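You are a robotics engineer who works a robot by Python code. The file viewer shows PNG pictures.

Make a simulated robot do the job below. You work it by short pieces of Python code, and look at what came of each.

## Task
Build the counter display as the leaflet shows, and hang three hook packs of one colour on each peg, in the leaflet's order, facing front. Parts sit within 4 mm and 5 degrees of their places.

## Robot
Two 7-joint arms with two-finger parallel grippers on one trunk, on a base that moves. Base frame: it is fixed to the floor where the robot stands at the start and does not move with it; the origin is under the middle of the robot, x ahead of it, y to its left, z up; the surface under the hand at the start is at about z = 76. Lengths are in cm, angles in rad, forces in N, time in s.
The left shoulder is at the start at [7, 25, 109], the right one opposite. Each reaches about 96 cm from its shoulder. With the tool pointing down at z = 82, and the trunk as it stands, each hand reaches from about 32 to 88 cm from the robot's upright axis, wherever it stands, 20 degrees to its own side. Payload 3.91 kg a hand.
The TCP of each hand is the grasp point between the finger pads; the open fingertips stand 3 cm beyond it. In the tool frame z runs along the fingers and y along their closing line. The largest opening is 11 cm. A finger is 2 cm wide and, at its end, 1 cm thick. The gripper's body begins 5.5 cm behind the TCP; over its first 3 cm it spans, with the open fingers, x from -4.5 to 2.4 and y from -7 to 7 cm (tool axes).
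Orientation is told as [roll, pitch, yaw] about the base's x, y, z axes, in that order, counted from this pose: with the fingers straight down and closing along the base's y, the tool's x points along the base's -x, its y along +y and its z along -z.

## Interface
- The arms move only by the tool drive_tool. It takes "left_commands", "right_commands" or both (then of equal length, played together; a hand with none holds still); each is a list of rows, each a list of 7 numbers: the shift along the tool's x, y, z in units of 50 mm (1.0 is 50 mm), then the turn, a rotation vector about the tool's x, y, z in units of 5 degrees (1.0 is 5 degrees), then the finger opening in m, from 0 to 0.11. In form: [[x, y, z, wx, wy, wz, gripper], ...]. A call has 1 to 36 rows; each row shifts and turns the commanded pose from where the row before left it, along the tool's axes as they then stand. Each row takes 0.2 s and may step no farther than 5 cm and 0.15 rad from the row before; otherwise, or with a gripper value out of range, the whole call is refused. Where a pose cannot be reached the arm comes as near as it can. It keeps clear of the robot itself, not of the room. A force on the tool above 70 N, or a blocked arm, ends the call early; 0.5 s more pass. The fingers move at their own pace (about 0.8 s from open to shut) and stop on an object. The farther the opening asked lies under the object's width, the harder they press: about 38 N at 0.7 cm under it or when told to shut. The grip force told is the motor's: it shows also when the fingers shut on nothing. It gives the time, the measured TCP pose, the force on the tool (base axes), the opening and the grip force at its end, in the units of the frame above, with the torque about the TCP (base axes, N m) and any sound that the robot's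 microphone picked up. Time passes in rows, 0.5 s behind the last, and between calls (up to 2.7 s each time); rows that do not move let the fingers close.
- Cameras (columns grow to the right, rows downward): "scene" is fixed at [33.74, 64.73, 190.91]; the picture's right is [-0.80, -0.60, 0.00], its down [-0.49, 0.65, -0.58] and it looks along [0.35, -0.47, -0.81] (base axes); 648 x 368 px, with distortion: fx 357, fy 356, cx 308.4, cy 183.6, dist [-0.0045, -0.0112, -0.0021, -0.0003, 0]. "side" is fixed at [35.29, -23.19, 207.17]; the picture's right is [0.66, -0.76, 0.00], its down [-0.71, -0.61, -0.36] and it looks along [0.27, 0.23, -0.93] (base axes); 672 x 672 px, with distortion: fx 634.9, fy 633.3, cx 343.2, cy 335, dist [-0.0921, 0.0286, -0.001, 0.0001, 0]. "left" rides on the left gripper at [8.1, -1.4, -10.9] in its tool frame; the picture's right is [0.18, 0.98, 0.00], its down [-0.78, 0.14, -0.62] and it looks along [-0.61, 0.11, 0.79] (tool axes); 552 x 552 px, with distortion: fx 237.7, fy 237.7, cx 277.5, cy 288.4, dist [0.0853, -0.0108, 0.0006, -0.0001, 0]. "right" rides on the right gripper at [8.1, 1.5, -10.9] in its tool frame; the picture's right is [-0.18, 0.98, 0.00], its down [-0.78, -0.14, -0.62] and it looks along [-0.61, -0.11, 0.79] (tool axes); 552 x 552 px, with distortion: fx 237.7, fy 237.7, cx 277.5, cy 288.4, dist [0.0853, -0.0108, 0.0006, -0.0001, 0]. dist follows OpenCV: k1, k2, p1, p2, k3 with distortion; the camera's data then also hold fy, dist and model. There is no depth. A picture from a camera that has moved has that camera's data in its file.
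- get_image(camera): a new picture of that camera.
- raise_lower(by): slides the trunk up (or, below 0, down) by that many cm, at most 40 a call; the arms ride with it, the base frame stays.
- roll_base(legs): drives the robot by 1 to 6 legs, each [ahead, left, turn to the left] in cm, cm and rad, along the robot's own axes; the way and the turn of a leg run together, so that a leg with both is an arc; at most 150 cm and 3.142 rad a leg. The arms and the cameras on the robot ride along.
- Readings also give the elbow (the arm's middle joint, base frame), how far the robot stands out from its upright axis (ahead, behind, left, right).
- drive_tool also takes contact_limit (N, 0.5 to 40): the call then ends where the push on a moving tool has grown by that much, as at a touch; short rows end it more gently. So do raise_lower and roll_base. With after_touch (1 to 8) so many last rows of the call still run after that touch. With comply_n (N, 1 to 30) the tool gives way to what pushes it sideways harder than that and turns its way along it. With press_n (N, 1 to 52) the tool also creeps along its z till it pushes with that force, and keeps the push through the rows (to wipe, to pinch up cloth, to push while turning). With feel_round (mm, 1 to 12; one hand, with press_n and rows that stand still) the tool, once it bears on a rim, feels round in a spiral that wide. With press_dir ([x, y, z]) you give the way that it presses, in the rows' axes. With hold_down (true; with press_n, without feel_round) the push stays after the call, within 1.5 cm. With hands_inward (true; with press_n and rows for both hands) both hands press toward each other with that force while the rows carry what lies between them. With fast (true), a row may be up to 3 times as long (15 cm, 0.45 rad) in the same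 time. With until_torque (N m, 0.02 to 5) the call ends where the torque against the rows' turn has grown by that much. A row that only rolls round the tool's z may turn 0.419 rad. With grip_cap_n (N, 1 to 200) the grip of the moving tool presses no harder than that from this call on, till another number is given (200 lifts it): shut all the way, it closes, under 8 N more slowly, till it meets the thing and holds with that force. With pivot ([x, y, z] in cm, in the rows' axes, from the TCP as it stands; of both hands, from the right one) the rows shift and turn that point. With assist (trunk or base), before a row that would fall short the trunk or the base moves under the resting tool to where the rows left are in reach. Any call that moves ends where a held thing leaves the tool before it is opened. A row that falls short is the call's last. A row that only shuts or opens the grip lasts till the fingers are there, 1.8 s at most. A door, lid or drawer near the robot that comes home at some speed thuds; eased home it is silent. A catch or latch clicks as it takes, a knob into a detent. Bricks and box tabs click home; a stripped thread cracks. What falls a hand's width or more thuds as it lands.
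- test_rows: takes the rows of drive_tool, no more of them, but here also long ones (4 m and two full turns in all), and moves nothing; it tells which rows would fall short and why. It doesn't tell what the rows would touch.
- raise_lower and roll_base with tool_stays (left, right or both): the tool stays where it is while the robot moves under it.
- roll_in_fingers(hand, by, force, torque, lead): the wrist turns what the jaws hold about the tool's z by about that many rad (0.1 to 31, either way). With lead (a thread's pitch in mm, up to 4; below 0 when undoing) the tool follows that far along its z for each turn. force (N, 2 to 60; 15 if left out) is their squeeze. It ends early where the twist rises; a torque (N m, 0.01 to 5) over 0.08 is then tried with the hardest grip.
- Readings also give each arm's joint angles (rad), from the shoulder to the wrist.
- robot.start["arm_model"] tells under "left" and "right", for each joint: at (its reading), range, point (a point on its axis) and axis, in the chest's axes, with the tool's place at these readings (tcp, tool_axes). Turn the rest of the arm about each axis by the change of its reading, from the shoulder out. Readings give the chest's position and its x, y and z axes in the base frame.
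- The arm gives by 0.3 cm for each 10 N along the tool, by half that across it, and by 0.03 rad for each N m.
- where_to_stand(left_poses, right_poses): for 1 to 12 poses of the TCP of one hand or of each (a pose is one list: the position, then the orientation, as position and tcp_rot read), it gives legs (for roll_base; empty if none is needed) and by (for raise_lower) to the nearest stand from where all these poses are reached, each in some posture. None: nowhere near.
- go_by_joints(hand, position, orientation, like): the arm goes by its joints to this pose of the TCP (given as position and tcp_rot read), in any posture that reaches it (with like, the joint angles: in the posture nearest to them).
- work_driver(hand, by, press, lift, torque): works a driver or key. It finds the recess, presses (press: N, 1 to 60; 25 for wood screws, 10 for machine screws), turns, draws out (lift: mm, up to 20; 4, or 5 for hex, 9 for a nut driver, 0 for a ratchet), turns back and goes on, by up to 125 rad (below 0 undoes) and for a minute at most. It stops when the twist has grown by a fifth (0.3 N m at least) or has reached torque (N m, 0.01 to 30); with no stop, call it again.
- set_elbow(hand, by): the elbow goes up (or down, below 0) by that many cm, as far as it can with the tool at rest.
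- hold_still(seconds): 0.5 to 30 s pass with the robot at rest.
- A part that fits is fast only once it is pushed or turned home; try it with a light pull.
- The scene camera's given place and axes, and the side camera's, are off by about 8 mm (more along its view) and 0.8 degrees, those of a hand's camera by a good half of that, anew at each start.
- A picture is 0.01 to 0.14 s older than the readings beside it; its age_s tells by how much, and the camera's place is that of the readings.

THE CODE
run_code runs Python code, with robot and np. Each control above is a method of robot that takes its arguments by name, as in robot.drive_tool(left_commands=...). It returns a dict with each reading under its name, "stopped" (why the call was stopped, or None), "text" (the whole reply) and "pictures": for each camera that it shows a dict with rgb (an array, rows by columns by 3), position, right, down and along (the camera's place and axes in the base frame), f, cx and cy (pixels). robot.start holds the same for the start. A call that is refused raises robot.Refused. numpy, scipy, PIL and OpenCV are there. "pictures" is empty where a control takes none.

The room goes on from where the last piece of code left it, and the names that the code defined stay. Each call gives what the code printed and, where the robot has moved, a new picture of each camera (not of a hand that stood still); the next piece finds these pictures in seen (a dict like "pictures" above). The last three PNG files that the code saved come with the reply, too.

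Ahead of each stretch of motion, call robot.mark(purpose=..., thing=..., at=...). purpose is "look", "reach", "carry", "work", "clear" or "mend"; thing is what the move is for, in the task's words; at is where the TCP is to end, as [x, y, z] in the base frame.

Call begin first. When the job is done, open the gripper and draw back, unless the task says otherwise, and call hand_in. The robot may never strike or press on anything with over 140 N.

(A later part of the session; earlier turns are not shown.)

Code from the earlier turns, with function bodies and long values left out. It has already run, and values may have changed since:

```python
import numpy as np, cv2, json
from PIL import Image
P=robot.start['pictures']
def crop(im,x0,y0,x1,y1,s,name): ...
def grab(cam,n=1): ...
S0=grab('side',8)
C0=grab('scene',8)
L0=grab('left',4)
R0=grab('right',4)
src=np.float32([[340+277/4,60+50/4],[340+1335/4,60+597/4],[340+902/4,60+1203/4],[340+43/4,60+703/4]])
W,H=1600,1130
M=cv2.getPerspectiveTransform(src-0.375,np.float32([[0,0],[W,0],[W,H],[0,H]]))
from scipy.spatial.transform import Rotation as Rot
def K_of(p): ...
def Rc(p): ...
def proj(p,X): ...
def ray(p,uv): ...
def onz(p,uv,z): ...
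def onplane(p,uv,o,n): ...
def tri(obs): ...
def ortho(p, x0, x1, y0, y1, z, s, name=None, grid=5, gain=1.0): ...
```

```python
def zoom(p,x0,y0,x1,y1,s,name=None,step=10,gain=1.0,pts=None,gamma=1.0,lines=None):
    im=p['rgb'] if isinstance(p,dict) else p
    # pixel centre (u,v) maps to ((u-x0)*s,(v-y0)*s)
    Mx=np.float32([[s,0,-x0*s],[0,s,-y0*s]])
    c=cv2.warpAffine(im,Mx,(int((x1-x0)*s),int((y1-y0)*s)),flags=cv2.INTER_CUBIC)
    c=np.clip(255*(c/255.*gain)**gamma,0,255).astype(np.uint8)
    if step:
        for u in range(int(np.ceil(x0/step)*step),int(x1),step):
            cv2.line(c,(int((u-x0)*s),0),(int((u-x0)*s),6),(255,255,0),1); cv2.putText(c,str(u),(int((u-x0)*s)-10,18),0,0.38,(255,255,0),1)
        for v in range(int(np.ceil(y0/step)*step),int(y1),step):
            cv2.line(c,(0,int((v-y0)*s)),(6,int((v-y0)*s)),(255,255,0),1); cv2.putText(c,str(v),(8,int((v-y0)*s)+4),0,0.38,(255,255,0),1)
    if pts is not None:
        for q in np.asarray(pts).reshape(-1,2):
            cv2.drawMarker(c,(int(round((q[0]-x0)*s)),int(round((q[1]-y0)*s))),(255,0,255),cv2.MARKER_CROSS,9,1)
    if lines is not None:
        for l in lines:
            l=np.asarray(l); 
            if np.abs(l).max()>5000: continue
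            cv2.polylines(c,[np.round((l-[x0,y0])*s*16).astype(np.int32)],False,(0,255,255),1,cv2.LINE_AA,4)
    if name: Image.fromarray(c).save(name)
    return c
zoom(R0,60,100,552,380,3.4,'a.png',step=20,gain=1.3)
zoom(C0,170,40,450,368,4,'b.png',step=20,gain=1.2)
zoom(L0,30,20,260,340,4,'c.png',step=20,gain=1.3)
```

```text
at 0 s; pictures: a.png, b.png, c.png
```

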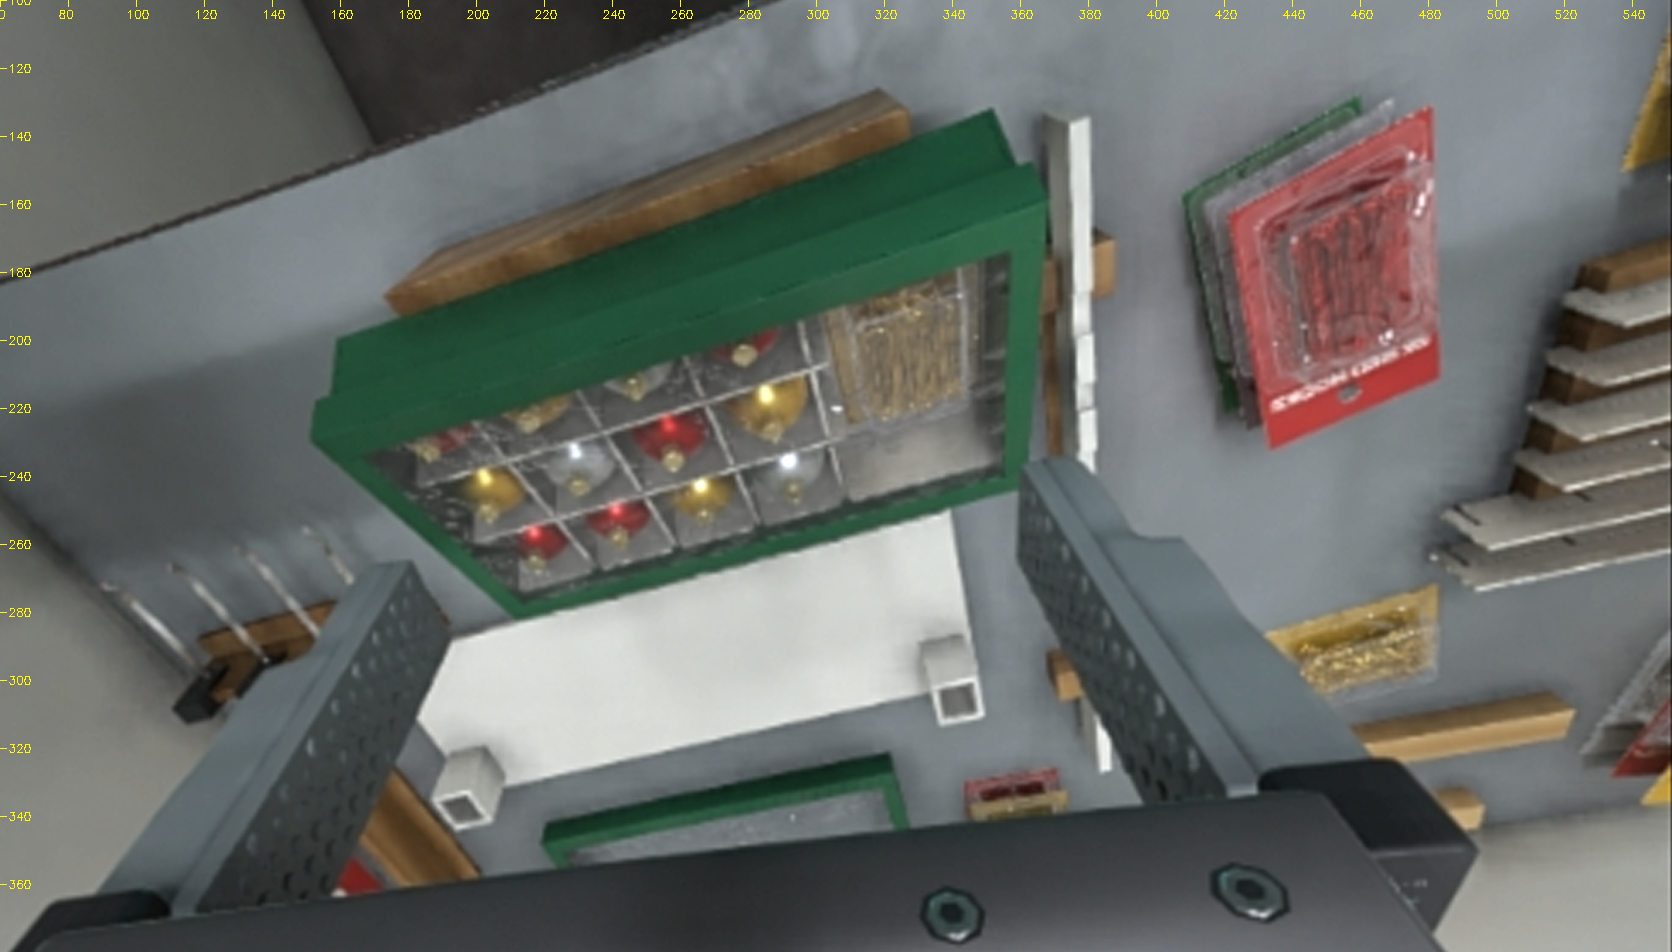

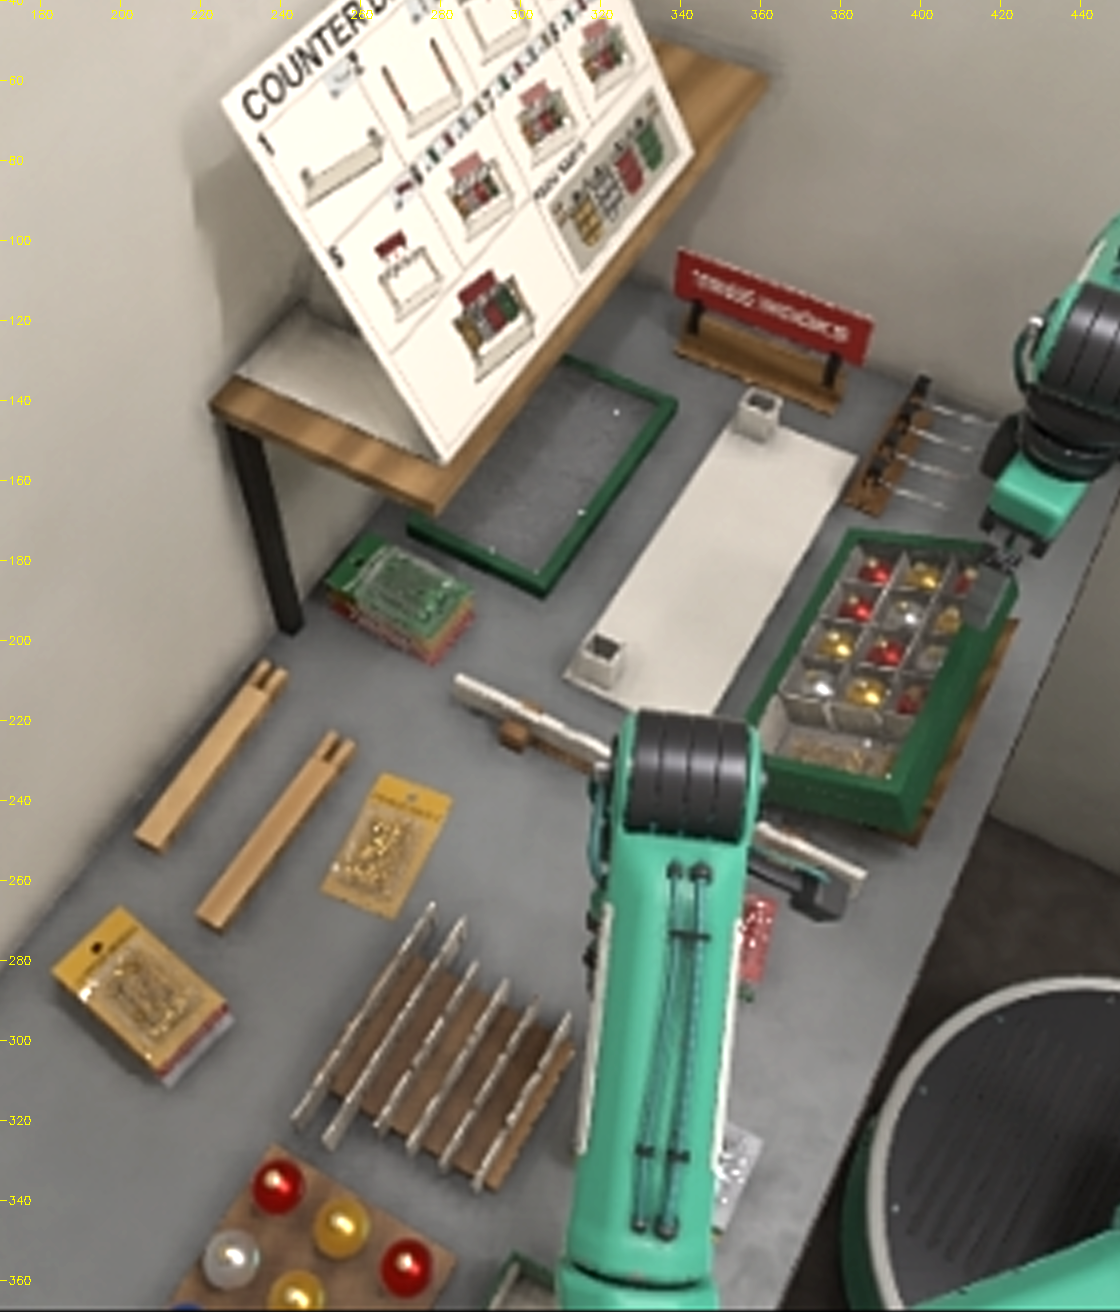

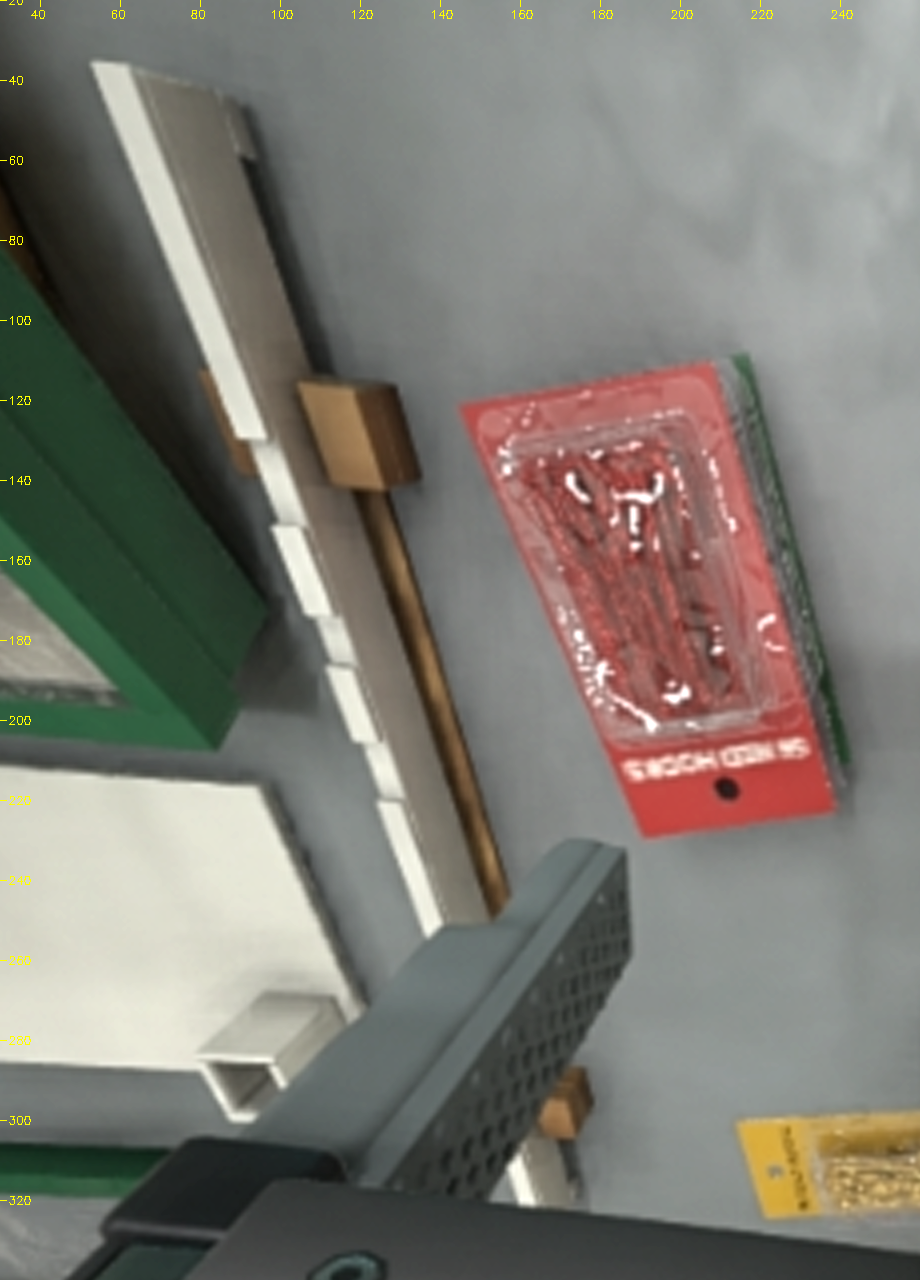

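```python
from scipy.optimize import least_squares
np.set_printoptions(precision=2,suppress=True,linewidth=160)
def cz(x0,y0,s): return lambda X,Y: (x0+X/s,y0+Y/s)
def cc(x0,y0,s): return lambda X,Y: (x0+(X+.5)/s-.5,y0+(Y+.5)/s-.5)
VIEWS={'S0':(S0,'side'),'C0':(C0,'scene'),'L0':(L0,'left'),'R0':(R0,'right')}
OBS=[]
def add(view,f,d,sig=0.6):
    for k,v in d.items(): OBS.append((view,k,np.array(f(*v)),sig))
add('S0',cc(20,160,4),dict(r_hl=(826,758),r_hr=(945,797),r_bl=(727,966),r_br=(848,1013),r_h=(876,800),s_hl=(543,681),s_hr=(643,748),s_bl=(399,860),s_br=(501,933),s_h=(578,733),
  e_bl=(1002,399),e_hl=(1188,480),e_hr=(1134,581),e_br=(944,497),e_h=(1140,522),a_hl=(885,60),a_hr=(967,128),a_br=(815,258),a_bl=(732,189),a_h=(908,106),
  p1_bf=(970,234),p1_bn=(944,262),p1_tf=(1250,398),p2_bf=(1101,152),p2_bn=(1077,181),bar_fl=(1301,561),bar_fr=(1316,570),shelf_fl=(1250,288)))
add('S0',cc(240,260,4),dict(b_fl=(317,559),b_fr=(955,969),sl_bl=(457,348),sl_br=(503,377),sl_fr=(467,427),sl_fl=(421,398),sr_bl=(1043,712),sr_br=(1088,742),sr_fr=(1055,793),sr_fl=(1009,764),
  lid_fl=(220,555),lid_fr=(700,867),hd_f=(1383,573),hd_n=(1174,960),g_br=(606,196),g_bl=(505,128),leaf_br=(1301,404)))
add('S0',cc(340,60,4),dict(leaf_tl=(277,50),leaf_bl=(43,703)))
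add('L0',cc(0,0,3),dict(s_br=(965,131),s_bl=(1195,143),s_hr=(911,567),s_hl=(1077,575),s_h=(1000,537),e_hr=(644,901),e_hl=(664,974),e_br=(826,896),e_bl=(831,967),e_h=(672,940)))
add('L0',cz(30,20,4),dict(r_br=(459,406),r_bl=(714,360),r_hr=(644,838),r_hl=(836,811),r_h=(727,788),bar_nr=(91,62),bar_nl=(130,65),b_fl=(259,786),sl_fr=(198,1057),sl_fl=(272,1063),sl_br=(232,1121),lid_fl=(218,750)))
add('R0',cz(60,100,3.4),dict(r_br=(1228,213),r_bl=(1433,106),r_hr=(1269,449),r_hl=(1440,377),r_h=(1349,393),bar_nr=(1069,121),bar_nl=(1089,117),bar_fr=(1099,771),bar_fl=(1112,769),
  sl_fr=(930,684),sl_fl=(974,677),sl_br=(940,724),sl_bl=(984,716),sr_fr=(431,796),sr_fl=(474,788),sr_br=(454,830),sr_bl=(496,822),e_br=(1438,585),p1_bn=(1573,711),lid_fr=(517,619),lid_nr=(311,438),lid_nl=(1046,198)))
add('C0',cz(170,40,4),dict(e_hl=(384,772),e_hr=(453,797),e_br=(393,919),e_bl=(320,888),e_h=(412,797),a_hr=(120,906),a_hl=(52,971),a_br=(229,1002),a_bl=(158,1072),a_h=(96,947),b_fr=(857,457),
  p1_bf=(196,909),p1_bn=(218,920),p1_tf=(333,731),p2_bf=(135,832),p2_bn=(157,842),shelf_fl=(436,502),leaf_tl=(221,101),leaf_bl=(445,463),leaf_br=(693,154),hd_f=(680,250),hd_n=(872,319),lid_fr=(849,529),lid_nl=(903,793),g_br=(473,592),g_bl=(425,640),sr_bl=(739,403),sr_br=(752,386),sr_fl=(770,414),sr_fr=(782,397)))
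CAL={k:np.zeros(6) for k in ['side','scene','left','right']}
def corr(p,cam,c=None):
    c=CAL[cam] if c is None else c
    R=Rc(p); q=dict(p)
    R2=Rot.from_rotvec(c[3:]).as_matrix()@R
    q['position']=np.array(p['position'])+R.T@c[:3]; q['right'],q['down'],q['along']=R2
    return q
PRI={'side':[.6,.6,1.2,.01,.01,.01],'scene':[.6,.6,1.2,.01,.01,.01],'left':[.3,.3,.5,.006,.006,.006],'right':[.3,.3,.5,.006,.006,.006]}
PT={}
def BA(extra=None,verbose=True):
    cams=list(CAL)
    cnt={}
    for v,k,uv,s in OBS: cnt.setdefault(k,[]).append((corr(*VIEWS[v]),uv))
    names=[k for k in cnt if len(cnt[k])>1]
    X0=np.array([tri(cnt[k])[0] for k in names]); idx={k:i for i,k in enumerate(names)}
    byv={}
    for v,k,uv,s in OBS:
        if k in idx: byv.setdefault(v,[]).append((idx[k],uv,s,k))
    def f(x):
        C={c:x[6*i:6*i+6] for i,c in enumerate(cams)}; X=x[24:].reshape(-1,3); r=[]
        for v,l in byv.items():
            p=corr(VIEWS[v][0],VIEWS[v][1],C[VIEWS[v][1]])
            r.append(((proj(p,X[[a[0] for a in l]])-np.array([a[1] for a in l]))/np.array([a[2] for a in l])[:,None]).ravel())
        for c in cams: r.append(C[c]/PRI[c])
        if extra: r.append(np.array(extra({k:X[i] for k,i in idx.items()},C)).ravel())
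        return np.concatenate(r)
    s=least_squares(f,np.concatenate([CAL[c] for c in cams]+[X0.ravel()]),loss='soft_l1',f_scale=2,x_scale='jac')
    for i,c in enumerate(cams): CAL[c]=s.x[6*i:6*i+6]; print(c,CAL[c][:3],np.degrees(CAL[c][3:]))
    for k,i in idx.items(): PT[k]=s.x[24+3*i:27+3*i]
    if verbose:
        for k in names:
            print(k,PT[k],[(v,np.round(proj(corr(*VIEWS[v]),PT[k])-uv,1).tolist()) for v,kk,uv,_ in OBS if kk==k])
def ex(X,C):
    r=[]
    for g in (['e_hl','e_hr','e_br','e_bl','e_h'],['sl_bl','sl_br','sl_fr','sl_fl','sr_bl','sr_br','sr_fr','sr_fl'],['b_fl','b_fr'],['bar_fl','bar_fr','bar_nl','bar_nr'],['r_hl','r_hr','r_bl','r_br','s_hl','s_hr','s_bl','s_br','a_hl','a_hr','a_bl','a_br'],['p1_bf','p1_bn','p1_tf','p2_bf','p2_bn']):
        z=np.array([X[k][2] for k in g]); r+=list((z-z.mean())/0.08)
    r.append((X['e_h'][2]-76.1)/0.5)
    return r
BA(ex)
```

```text
side [ 0.44 -0.35 -0.57] [-0.03 -0.28 -0.28]
scene [ 0.31 -0.27  0.46] [-0.23 -1.2  -0.07]
left [ 0.02  0.18 -0.34] [ 0.11 -0.04  0.2 ]
right [ 0.08 -0.37  0.34] [-0.08 -0.09  0.07]
r_hl [54.3  24.95 80.83] [('S0', [-0.2, -0.3]), ('L0', [0.1, -0.1]), ('R0', [-0.3, -0.1])]
r_hr [56.67 18.38 80.81] [('S0', [0.0, 1.0]), ('L0', [0.2, 0.3]), ('R0', [0.1, 0.2])]
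r_bl [42.76 20.9  80.82] [('S0', [-0.2, -0.7]), ('L0', [-0.1, 0.2]), ('R0', [-0.4, -0.6])]
r_br [45.09 14.28 80.8 ] [('S0', [0.3, -0.3]), ('L0', [0.0, -0.3]), ('R0', [0.1, 0.2])]
r_h [54.25 21.22 80.87] [('S0', [-0.3, 0.1]), ('L0', [-0.0, 0.4]), ('R0', [-0.1, -0.2])]
s_hl [47.42 39.69 80.81] [('S0', [0.1, -0.1]), ('L0', [0.0, -0.1])]
s_hr [48.3  32.69 80.82] [('S0', [0.3, 0.0]), ('L0', [0.2, -0.1])]
s_bl [35.27 38.12 80.81] [('S0', [-0.1, 0.1]), ('L0', [-0.0, 0.0])]
s_br [36.13 31.13 80.8 ] [('S0', [-0.3, -0.2]), ('L0', [-0.2, -0.0])]
s_h [46.53 35.94 81.  ] [('S0', [-0.0, 0.1]), ('L0', [0.0, 0.0])]
e_bl [77.69 34.5  76.12] [('S0', [0.1, -0.1]), ('L0', [-0.1, -0.0]), ('C0', [0.0, 0.3])]
e_hl [80.68 22.62 76.12] [('S0', [0.2, 0.7]), ('L0', [0.4, 0.2]), ('C0', [-0.2, -0.1])]
e_hr [73.94 20.89 76.08] [('S0', [-0.3, 0.3]), ('L0', [-0.1, 0.7]), ('C0', [0.2, 0.2])]
e_br [70.94 32.87 76.11] [('S0', [-0.2, -0.7]), ('L0', [-0.4, -0.4]), ('R0', [0.0, 0.1]), ('C0', [0.1, 0.0])]
e_h [77.   23.01 76.13] [('S0', [0.2, 0.1]), ('L0', [0.3, -0.1]), ('C0', [-0.0, -0.2])]
a_hl [88.3  53.46 80.81] [('S0', [-0.1, 0.1]), ('C0', [-0.1, -0.2])]
a_hr [87.99 46.4  80.8 ] [('S0', [-0.2, 0.0]), ('C0', [-0.0, -0.2])]
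a_br [75.68 46.96 80.8 ] [('S0', [-0.5, 0.5]), ('C0', [-0.7, -0.8])]
a_bl [75.97 54.07 80.79] [('S0', [-0.3, -0.0]), ('C0', [-0.0, -0.4])]
a_h [86.83 50.05 80.93] [('S0', [0.0, -0.0]), ('C0', [0.0, 0.0])]
p1_bf [83.85 42.53 78.22] [('S0', [0.2, -0.1]), ('C0', [0.1, 0.3])]
p1_bn [81.47 42.29 78.21] [('S0', [0.5, 0.1]), ('R0', [0.1, 0.5]), ('C0', [0.4, 1.0])]
p1_tf [86.25 22.82 78.21] [('S0', [-0.2, 0.1]), ('C0', [-0.2, -0.4])]
p2_bf [93.07 40.51 78.21] [('S0', [-0.0, -0.1]), ('C0', [0.1, -0.0])]
p2_bn [90.7  40.17 78.22] [('S0', [0.3, -0.1]), ('C0', [0.2, 0.5])]
bar_fl [79.62 13.19 80.63] [('S0', [0.2, -0.1]), ('R0', [0.0, -0.4])]
bar_fr [79.73 12.29 80.63] [('S0', [-0.1, -0.3]), ('R0', [-0.3, -0.2])]
shelf_fl [ 78.32  15.32 109.31] [('S0', [-0.0, 0.0]), ('C0', [-0.1, -0.0])]
b_fl [59.5   3.36 76.78] [('S0', [-0.2, 0.5]), ('L0', [0.0, 0.3])]
b_fr [ 64.4  -35.43  76.79] [('S0', [0.0, 0.0]), ('C0', [-0.0, 0.1])]
sl_bl [72.29  4.44 81.49] [('S0', [0.2, -0.1]), ('R0', [0.1, -0.3])]
sl_br [72.58  1.58 81.49] [('S0', [-0.1, -0.0]), ('L0', [0.1, 0.1]), ('R0', [-0.2, -0.1])]
sl_fr [69.23  1.22 81.44] [('S0', [-0.1, 0.0]), ('L0', [-0.2, -0.2]), ('R0', [0.5, 0.5])]
sl_fl [68.94  3.93 81.5 ] [('S0', [0.7, 0.2]), ('L0', [0.1, -0.4]), ('R0', [0.6, 0.1])]
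sr_bl [ 76.66 -30.63  81.47] [('S0', [-0.3, -0.8]), ('R0', [-1.0, -0.3]), ('C0', [0.1, -0.2])]
sr_br [ 76.82 -33.48  81.51] [('S0', [0.4, 0.0]), ('R0', [0.4, -0.7]), ('C0', [0.1, -0.2])]
sr_fr [ 73.47 -33.77  81.49] [('S0', [0.1, 0.8]), ('R0', [0.6, 0.4]), ('C0', [-0.2, 0.2])]
sr_fl [ 73.26 -30.92  81.46] [('S0', [-0.5, -0.2]), ('R0', [-0.8, 0.6]), ('C0', [-0.3, 0.3])]
lid_fl [55.57  6.21 82.2 ] [('S0', [0.0, -0.1]), ('L0', [-0.0, -0.1])]
lid_fr [ 59.07 -22.35  82.24] [('S0', [0.1, -0.0]), ('R0', [0.2, -0.2]), ('C0', [0.3, -0.3])]
hd_f [ 90.57 -39.19  88.88] [('S0', [-0.1, 0.2]), ('C0', [-0.4, -0.3])]
hd_n [ 68.62 -41.87  89.14] [('S0', [0.2, -0.2]), ('C0', [0.5, 0.3])]
g_br [84.69  4.28 80.15] [('S0', [-0.1, 0.2]), ('C0', [-0.3, -0.2])]
g_bl [84.47 11.19 79.98] [('S0', [0.3, -0.4]), ('C0', [0.7, 0.5])]
leaf_br [ 85.04 -29.85 109.33] [('S0', [-0.0, 0.0]), ('C0', [-0.0, -0.0])]
leaf_tl [ 94.73  14.14 135.77] [('S0', [-0.0, 0.1]), ('C0', [-0.1, -0.1])]
leaf_bl [ 79.75  12.25 109.66] [('S0', [0.1, -0.2]), ('C0', [0.4, 0.3])]
bar_nr [40.49  7.56 80.61] [('L0', [0.1, -0.4]), ('R0', [0.1, 0.7])]
bar_nl [40.4   8.31 80.6 ] [('L0', [-0.2, 0.2]), ('R0', [0.1, -0.4])]
lid_nl [40.98  4.32 89.26] [('R0', [-0.0, -0.1]), ('C0', [-0.1, -0.1])]
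at 0 s; pictures: none, as the robot has not moved
```

```python
TH=np.radians(7.15)
RT=Rot.from_euler('z',TH).as_matrix()
def T2W(v): return np.asarray(v,float)@RT.T
def W2T(v): return np.asarray(v,float)@RT
def inT(p):
    q=dict(p)
    for k in ['position','right','down','along']: q[k]=W2T(p[k])
    return q
def V(n): return inT(corr(*VIEWS[n]))
for k in PT: print(k,W2T(PT[k]),end='; ')
ortho(V('S0'),25,105,-58,62,76,14,'a.png',gain=1.3)
ortho(V('C0'),25,105,-58,62,76,14,'b.png',gain=1.1)
f=cz(170,40,4)
print()
print('shelf back-left top (assume z109.3)',onz(V('C0'),f(210,402),109.3),'front right',onz(V('C0'),f(768,75),109.3))
print('shelf under front-left', onplane(V('C0'),f(436,517),W2T(PT['shelf_fl']),[1,0,0]))
print('leg foot',onz(V('C0'),f(283,634),76),onz(V('C0'),f(303,628),76))
```

```text
r_hl [56.98 18.   80.83]; r_hr [58.51 11.19 80.81]; r_bl [45.03 15.42 80.82]; r_br [46.52  8.55 80.8 ]; r_h [56.46 14.3  80.87]; s_hl [51.99 33.48 80.81]; s_hr [51.99 26.42 80.82]; s_bl [39.74 33.43 80.81]; s_br [39.73 26.39 80.8 ]; s_h [50.64 29.87 81.  ]; e_bl [81.38 24.56 76.12]; e_hl [82.87 12.4  76.12]; e_hr [75.97 11.53 76.08]; e_br [74.48 23.78 76.11]; e_h [79.26 13.25 76.13]; a_hl [94.27 42.05 80.81]; a_hr [93.08 35.09 80.8 ]; a_br [80.94 37.18 80.8 ]; a_bl [82.11 44.2  80.79]; a_h [92.38 38.85 80.93]; p1_bf [88.49 31.76 78.22]; p1_bn [86.1  31.83 78.21]; p1_tf [88.42 11.9  78.21]; p2_bf [97.39 28.61 78.21]; p2_bn [94.99 28.57 78.22]; bar_fl [80.64  3.18 80.63]; bar_fr [80.64  2.27 80.63]; shelf_fl [ 79.61   5.45 109.31]; b_fl [59.46 -4.07 76.78]; b_fr [ 59.49 -43.17  76.79]; sl_bl [72.28 -4.59 81.49]; sl_br [72.22 -7.47 81.49]; sl_fr [68.84 -7.4  81.44]; sl_fl [68.89 -4.68 81.5 ]; sr_bl [ 72.26 -39.93  81.47]; sr_br [ 72.06 -42.79  81.51]; sr_fr [ 68.7  -42.66  81.49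]; sr_fl [ 68.84 -39.8   81.46]; lid_fl [55.91 -0.76 82.2 ]; lid_fr [ 55.83 -29.53  82.24]; hd_f [ 84.99 -50.16  88.88]; hd_n [ 62.87 -50.09  89.14]; g_br [84.57 -6.29 80.15]; g_bl [85.2   0.59 79.98]; leaf_br [ 80.67 -40.21 109.33]; leaf_tl [ 95.75   2.24 135.77]; leaf_bl [ 80.65   2.23 109.66]; bar_nr [41.12  2.46 80.61]; bar_nl [41.12  3.22 80.6 ]; lid_nl [41.2  -0.81 89.26]; 
shelf back-left top (assume z109.3) [ 99.85   5.62 109.3 ] front right [ 79.61 -54.52 109.3 ]
shelf under front-left [ 79.61   5.58 107.66]
leg foot [99.36  4.54 76.  ] [98.09  3.02 76.  ]
at 0 s; pictures: a.png, b.png
```

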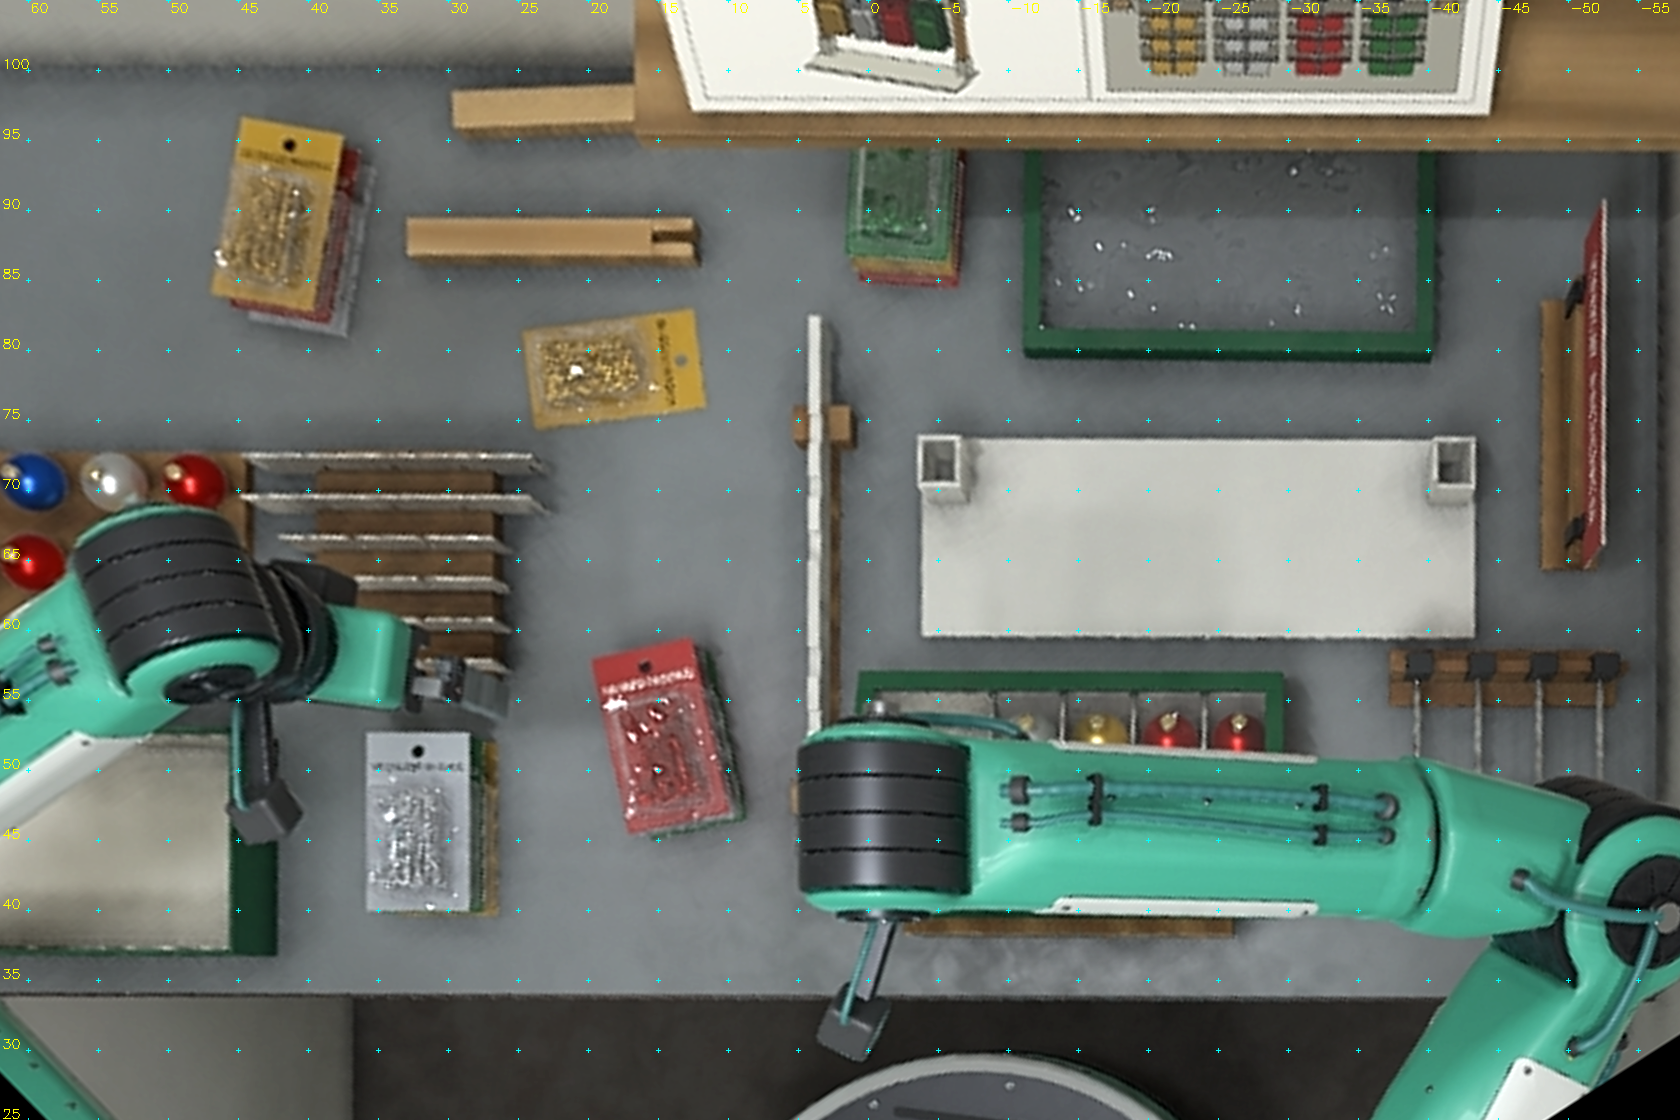

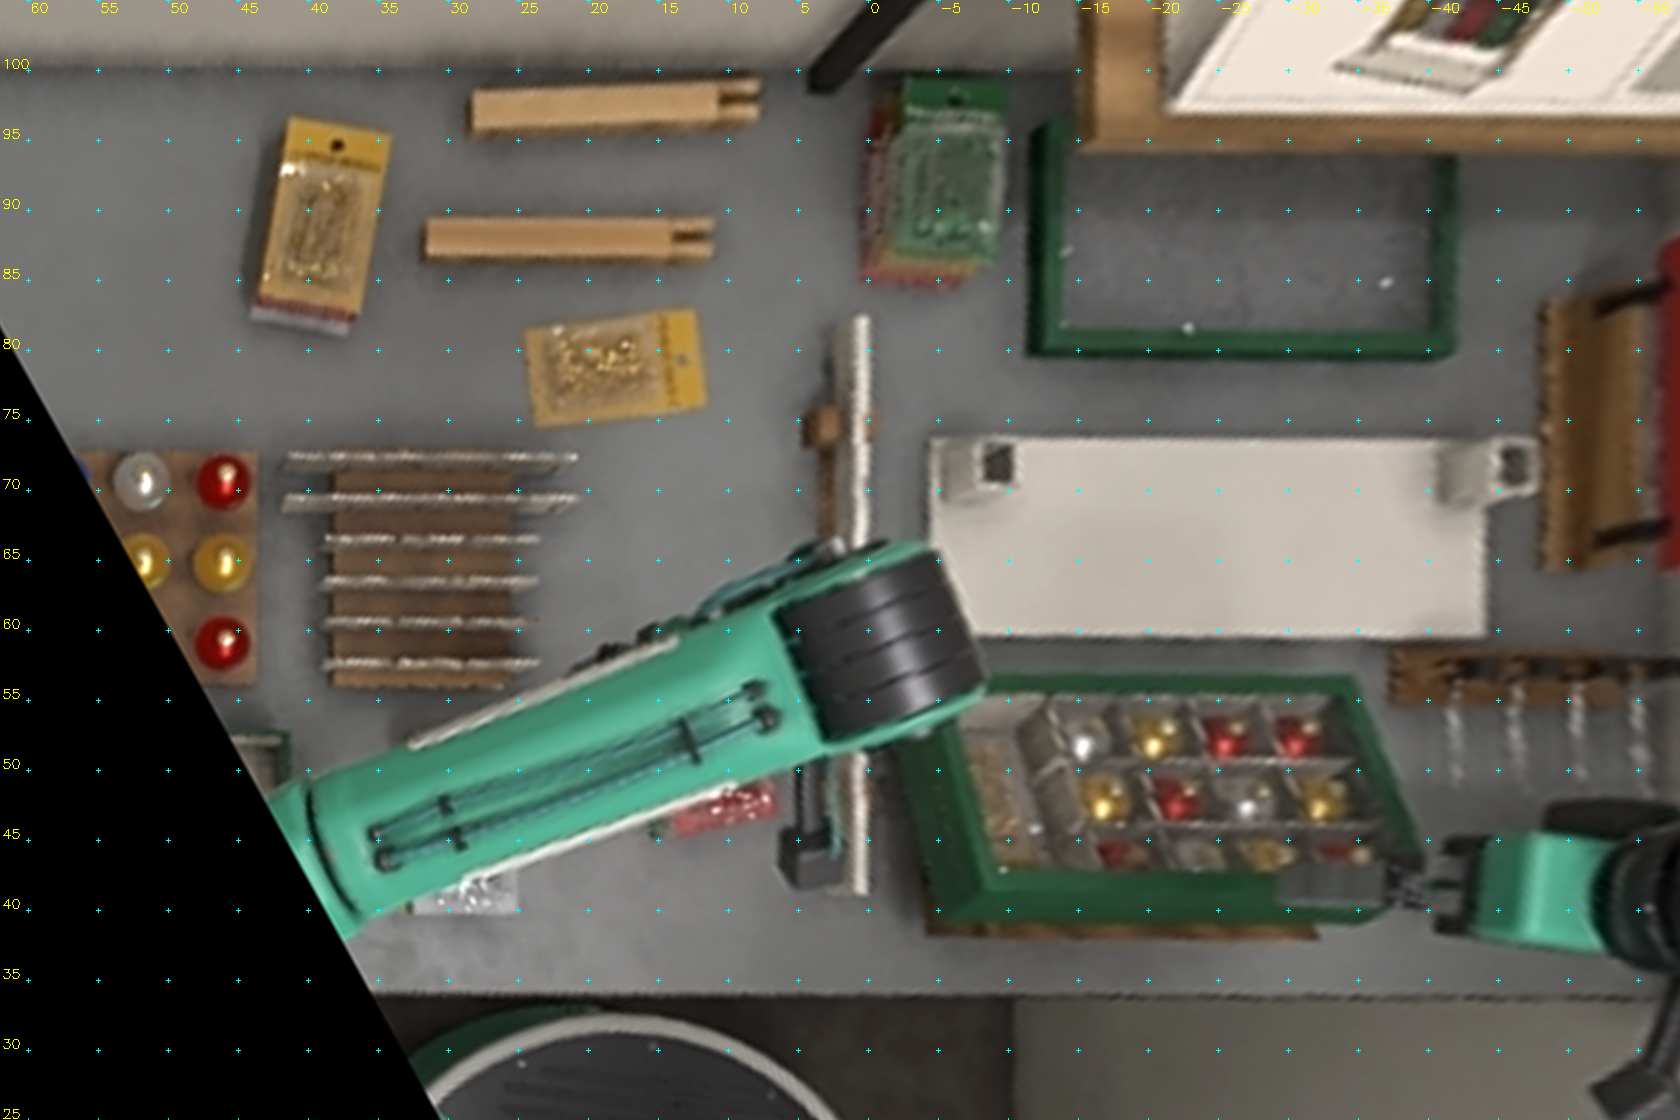

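```python
AM=robot.start['arm_model']
ST=robot.start
def chest_of(r): return np.array(r['chest position'],float),np.array(r['chest axes'],float).T
def fk(hand,q,chest):
    m=AM[hand]; R=np.eye(3); t=np.zeros(3); pts=[]; axs=[]
    for i in range(7):
        p=R@np.array(m['point'][i])+t; ax=R@np.array(m['axis'][i]); ax/=np.linalg.norm(ax)
        pts.append(p); axs.append(ax)
        Ri=Rot.from_rotvec(ax*(q[i]-m['at'][i])).as_matrix()
        R=Ri@R; t=Ri@(t-p)+p
    tcp=R@np.array(m['tcp'])+t; TA=np.array(m['tool_axes']).T; u,s,vt=np.linalg.svd(TA); Rt=R@(u@vt)
    c,Rch=chest
    return Rch@tcp+c,Rch@Rt,np.array(pts)@Rch.T+c,np.array(axs)@Rch.T
R_HOME=np.diag([-1.,1,-1])
def rpy2R(r): return Rot.from_euler('xyz',r).as_matrix()@R_HOME
def R2rpy(R): return Rot.from_matrix(R@R_HOME.T).as_euler('xyz')
for h in ['left','right']:
    p,R,pts,axs=fk(h,ST[h+'_joint angles'],chest_of(ST))
    print(h,p,ST[h+'_position'],R2rpy(R),'\n',pts)
    print('upper',np.linalg.norm(pts[3]-pts[1]),'fore',np.linalg.norm(pts[5]-pts[3]))
def boxlines(lo,hi):
    import itertools
    c=np.array(list(itertools.product(*zip(lo,hi))),float); L=[]
    for i in range(8):
        for j in range(i+1,8):
            if bin(i^j).count('1')==1: L.append(np.linspace(c[i],c[j],5))
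    return L
def circ(c,ax,r):
    ax=np.array(ax,float); a=np.cross(ax,[.3,.5,.8]); a/=np.linalg.norm(a); b=np.cross(ax,a); t=np.linspace(0,2*np.pi,30)[:,None]
    return c+r*(a*np.cos(t)+b*np.sin(t))
def handlines(h,r):
    p,R,pts,axs=fk(h,r[h+'_joint angles'],chest_of(r)); p=np.array(r[h+'_position'])
    L=[l@R.T+p for l in boxlines([-4.5,-5,-8.5],[2.4,5,-5.5])+boxlines([-1,5.5,-3],[1,6.5,3])+boxlines([-1,-6.5,-3],[1,-5.5,3])]
    L+=[circ(pts[5]+s*4*axs[5],axs[5],4) for s in(-1,1)]
    L+=[circ(pts[3]+s*5*axs[3],axs[3],5) for s in(-1,1)]
    return L
s=corr(S0,'side'); c=corr(C0,'scene')
zoom(s,60,220,230,370,8,'a.png',gain=1.3,lines=[proj(s,l) for l in handlines('left',ST)])
zoom(c,400,70,520,200,9,'b.png',gain=1.3,lines=[proj(c,l) for l in handlines('right',ST)])
zoom(s,190,380,540,672,4,'c.png',gain=1.3,step=20,lines=[proj(s,l) for l in handlines('right',ST)])
print(robot.test_rows(left_commands=[[-6,-2,2,0,0,0,0.05]]))
```

```text
left [ 47.92  29.3  101.99] [48.33, 29.46, 101.64] [ 0. -0.  0.] 
 [[  6.96  17.38 109.08]
 [  6.96  24.94 109.08]
 [ 13.37  34.98 107.62]
 [ 29.94  57.49 105.03]
 [ 36.83  49.17 110.27]
 [ 47.86  29.27 120.99]
 [ 47.89  29.27 115.49]]
upper 40.0514509312297 fore 37.05135197873253
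right [ 41.47  -6.36 109.99] [41.88, -6.21, 109.76] [ 0. -0.  0.] 
 [[  6.96 -17.5  109.08]
 [  6.96 -25.06 109.09]
 [ 17.91 -29.89 109.89]
 [ 44.1  -39.58 112.77]
 [ 44.54 -28.95 118.35]
 [ 41.39  -6.37 128.99]
 [ 41.41  -6.37 123.49]]
upper 40.05062489617151 fore 37.05549911337199
{'stopped': None, 'text': 'every row is in reach', 'every row is in reach': '', 'pictures': {}}
at 0 s; pictures: scene, side, a.png, b.png, c.png
```

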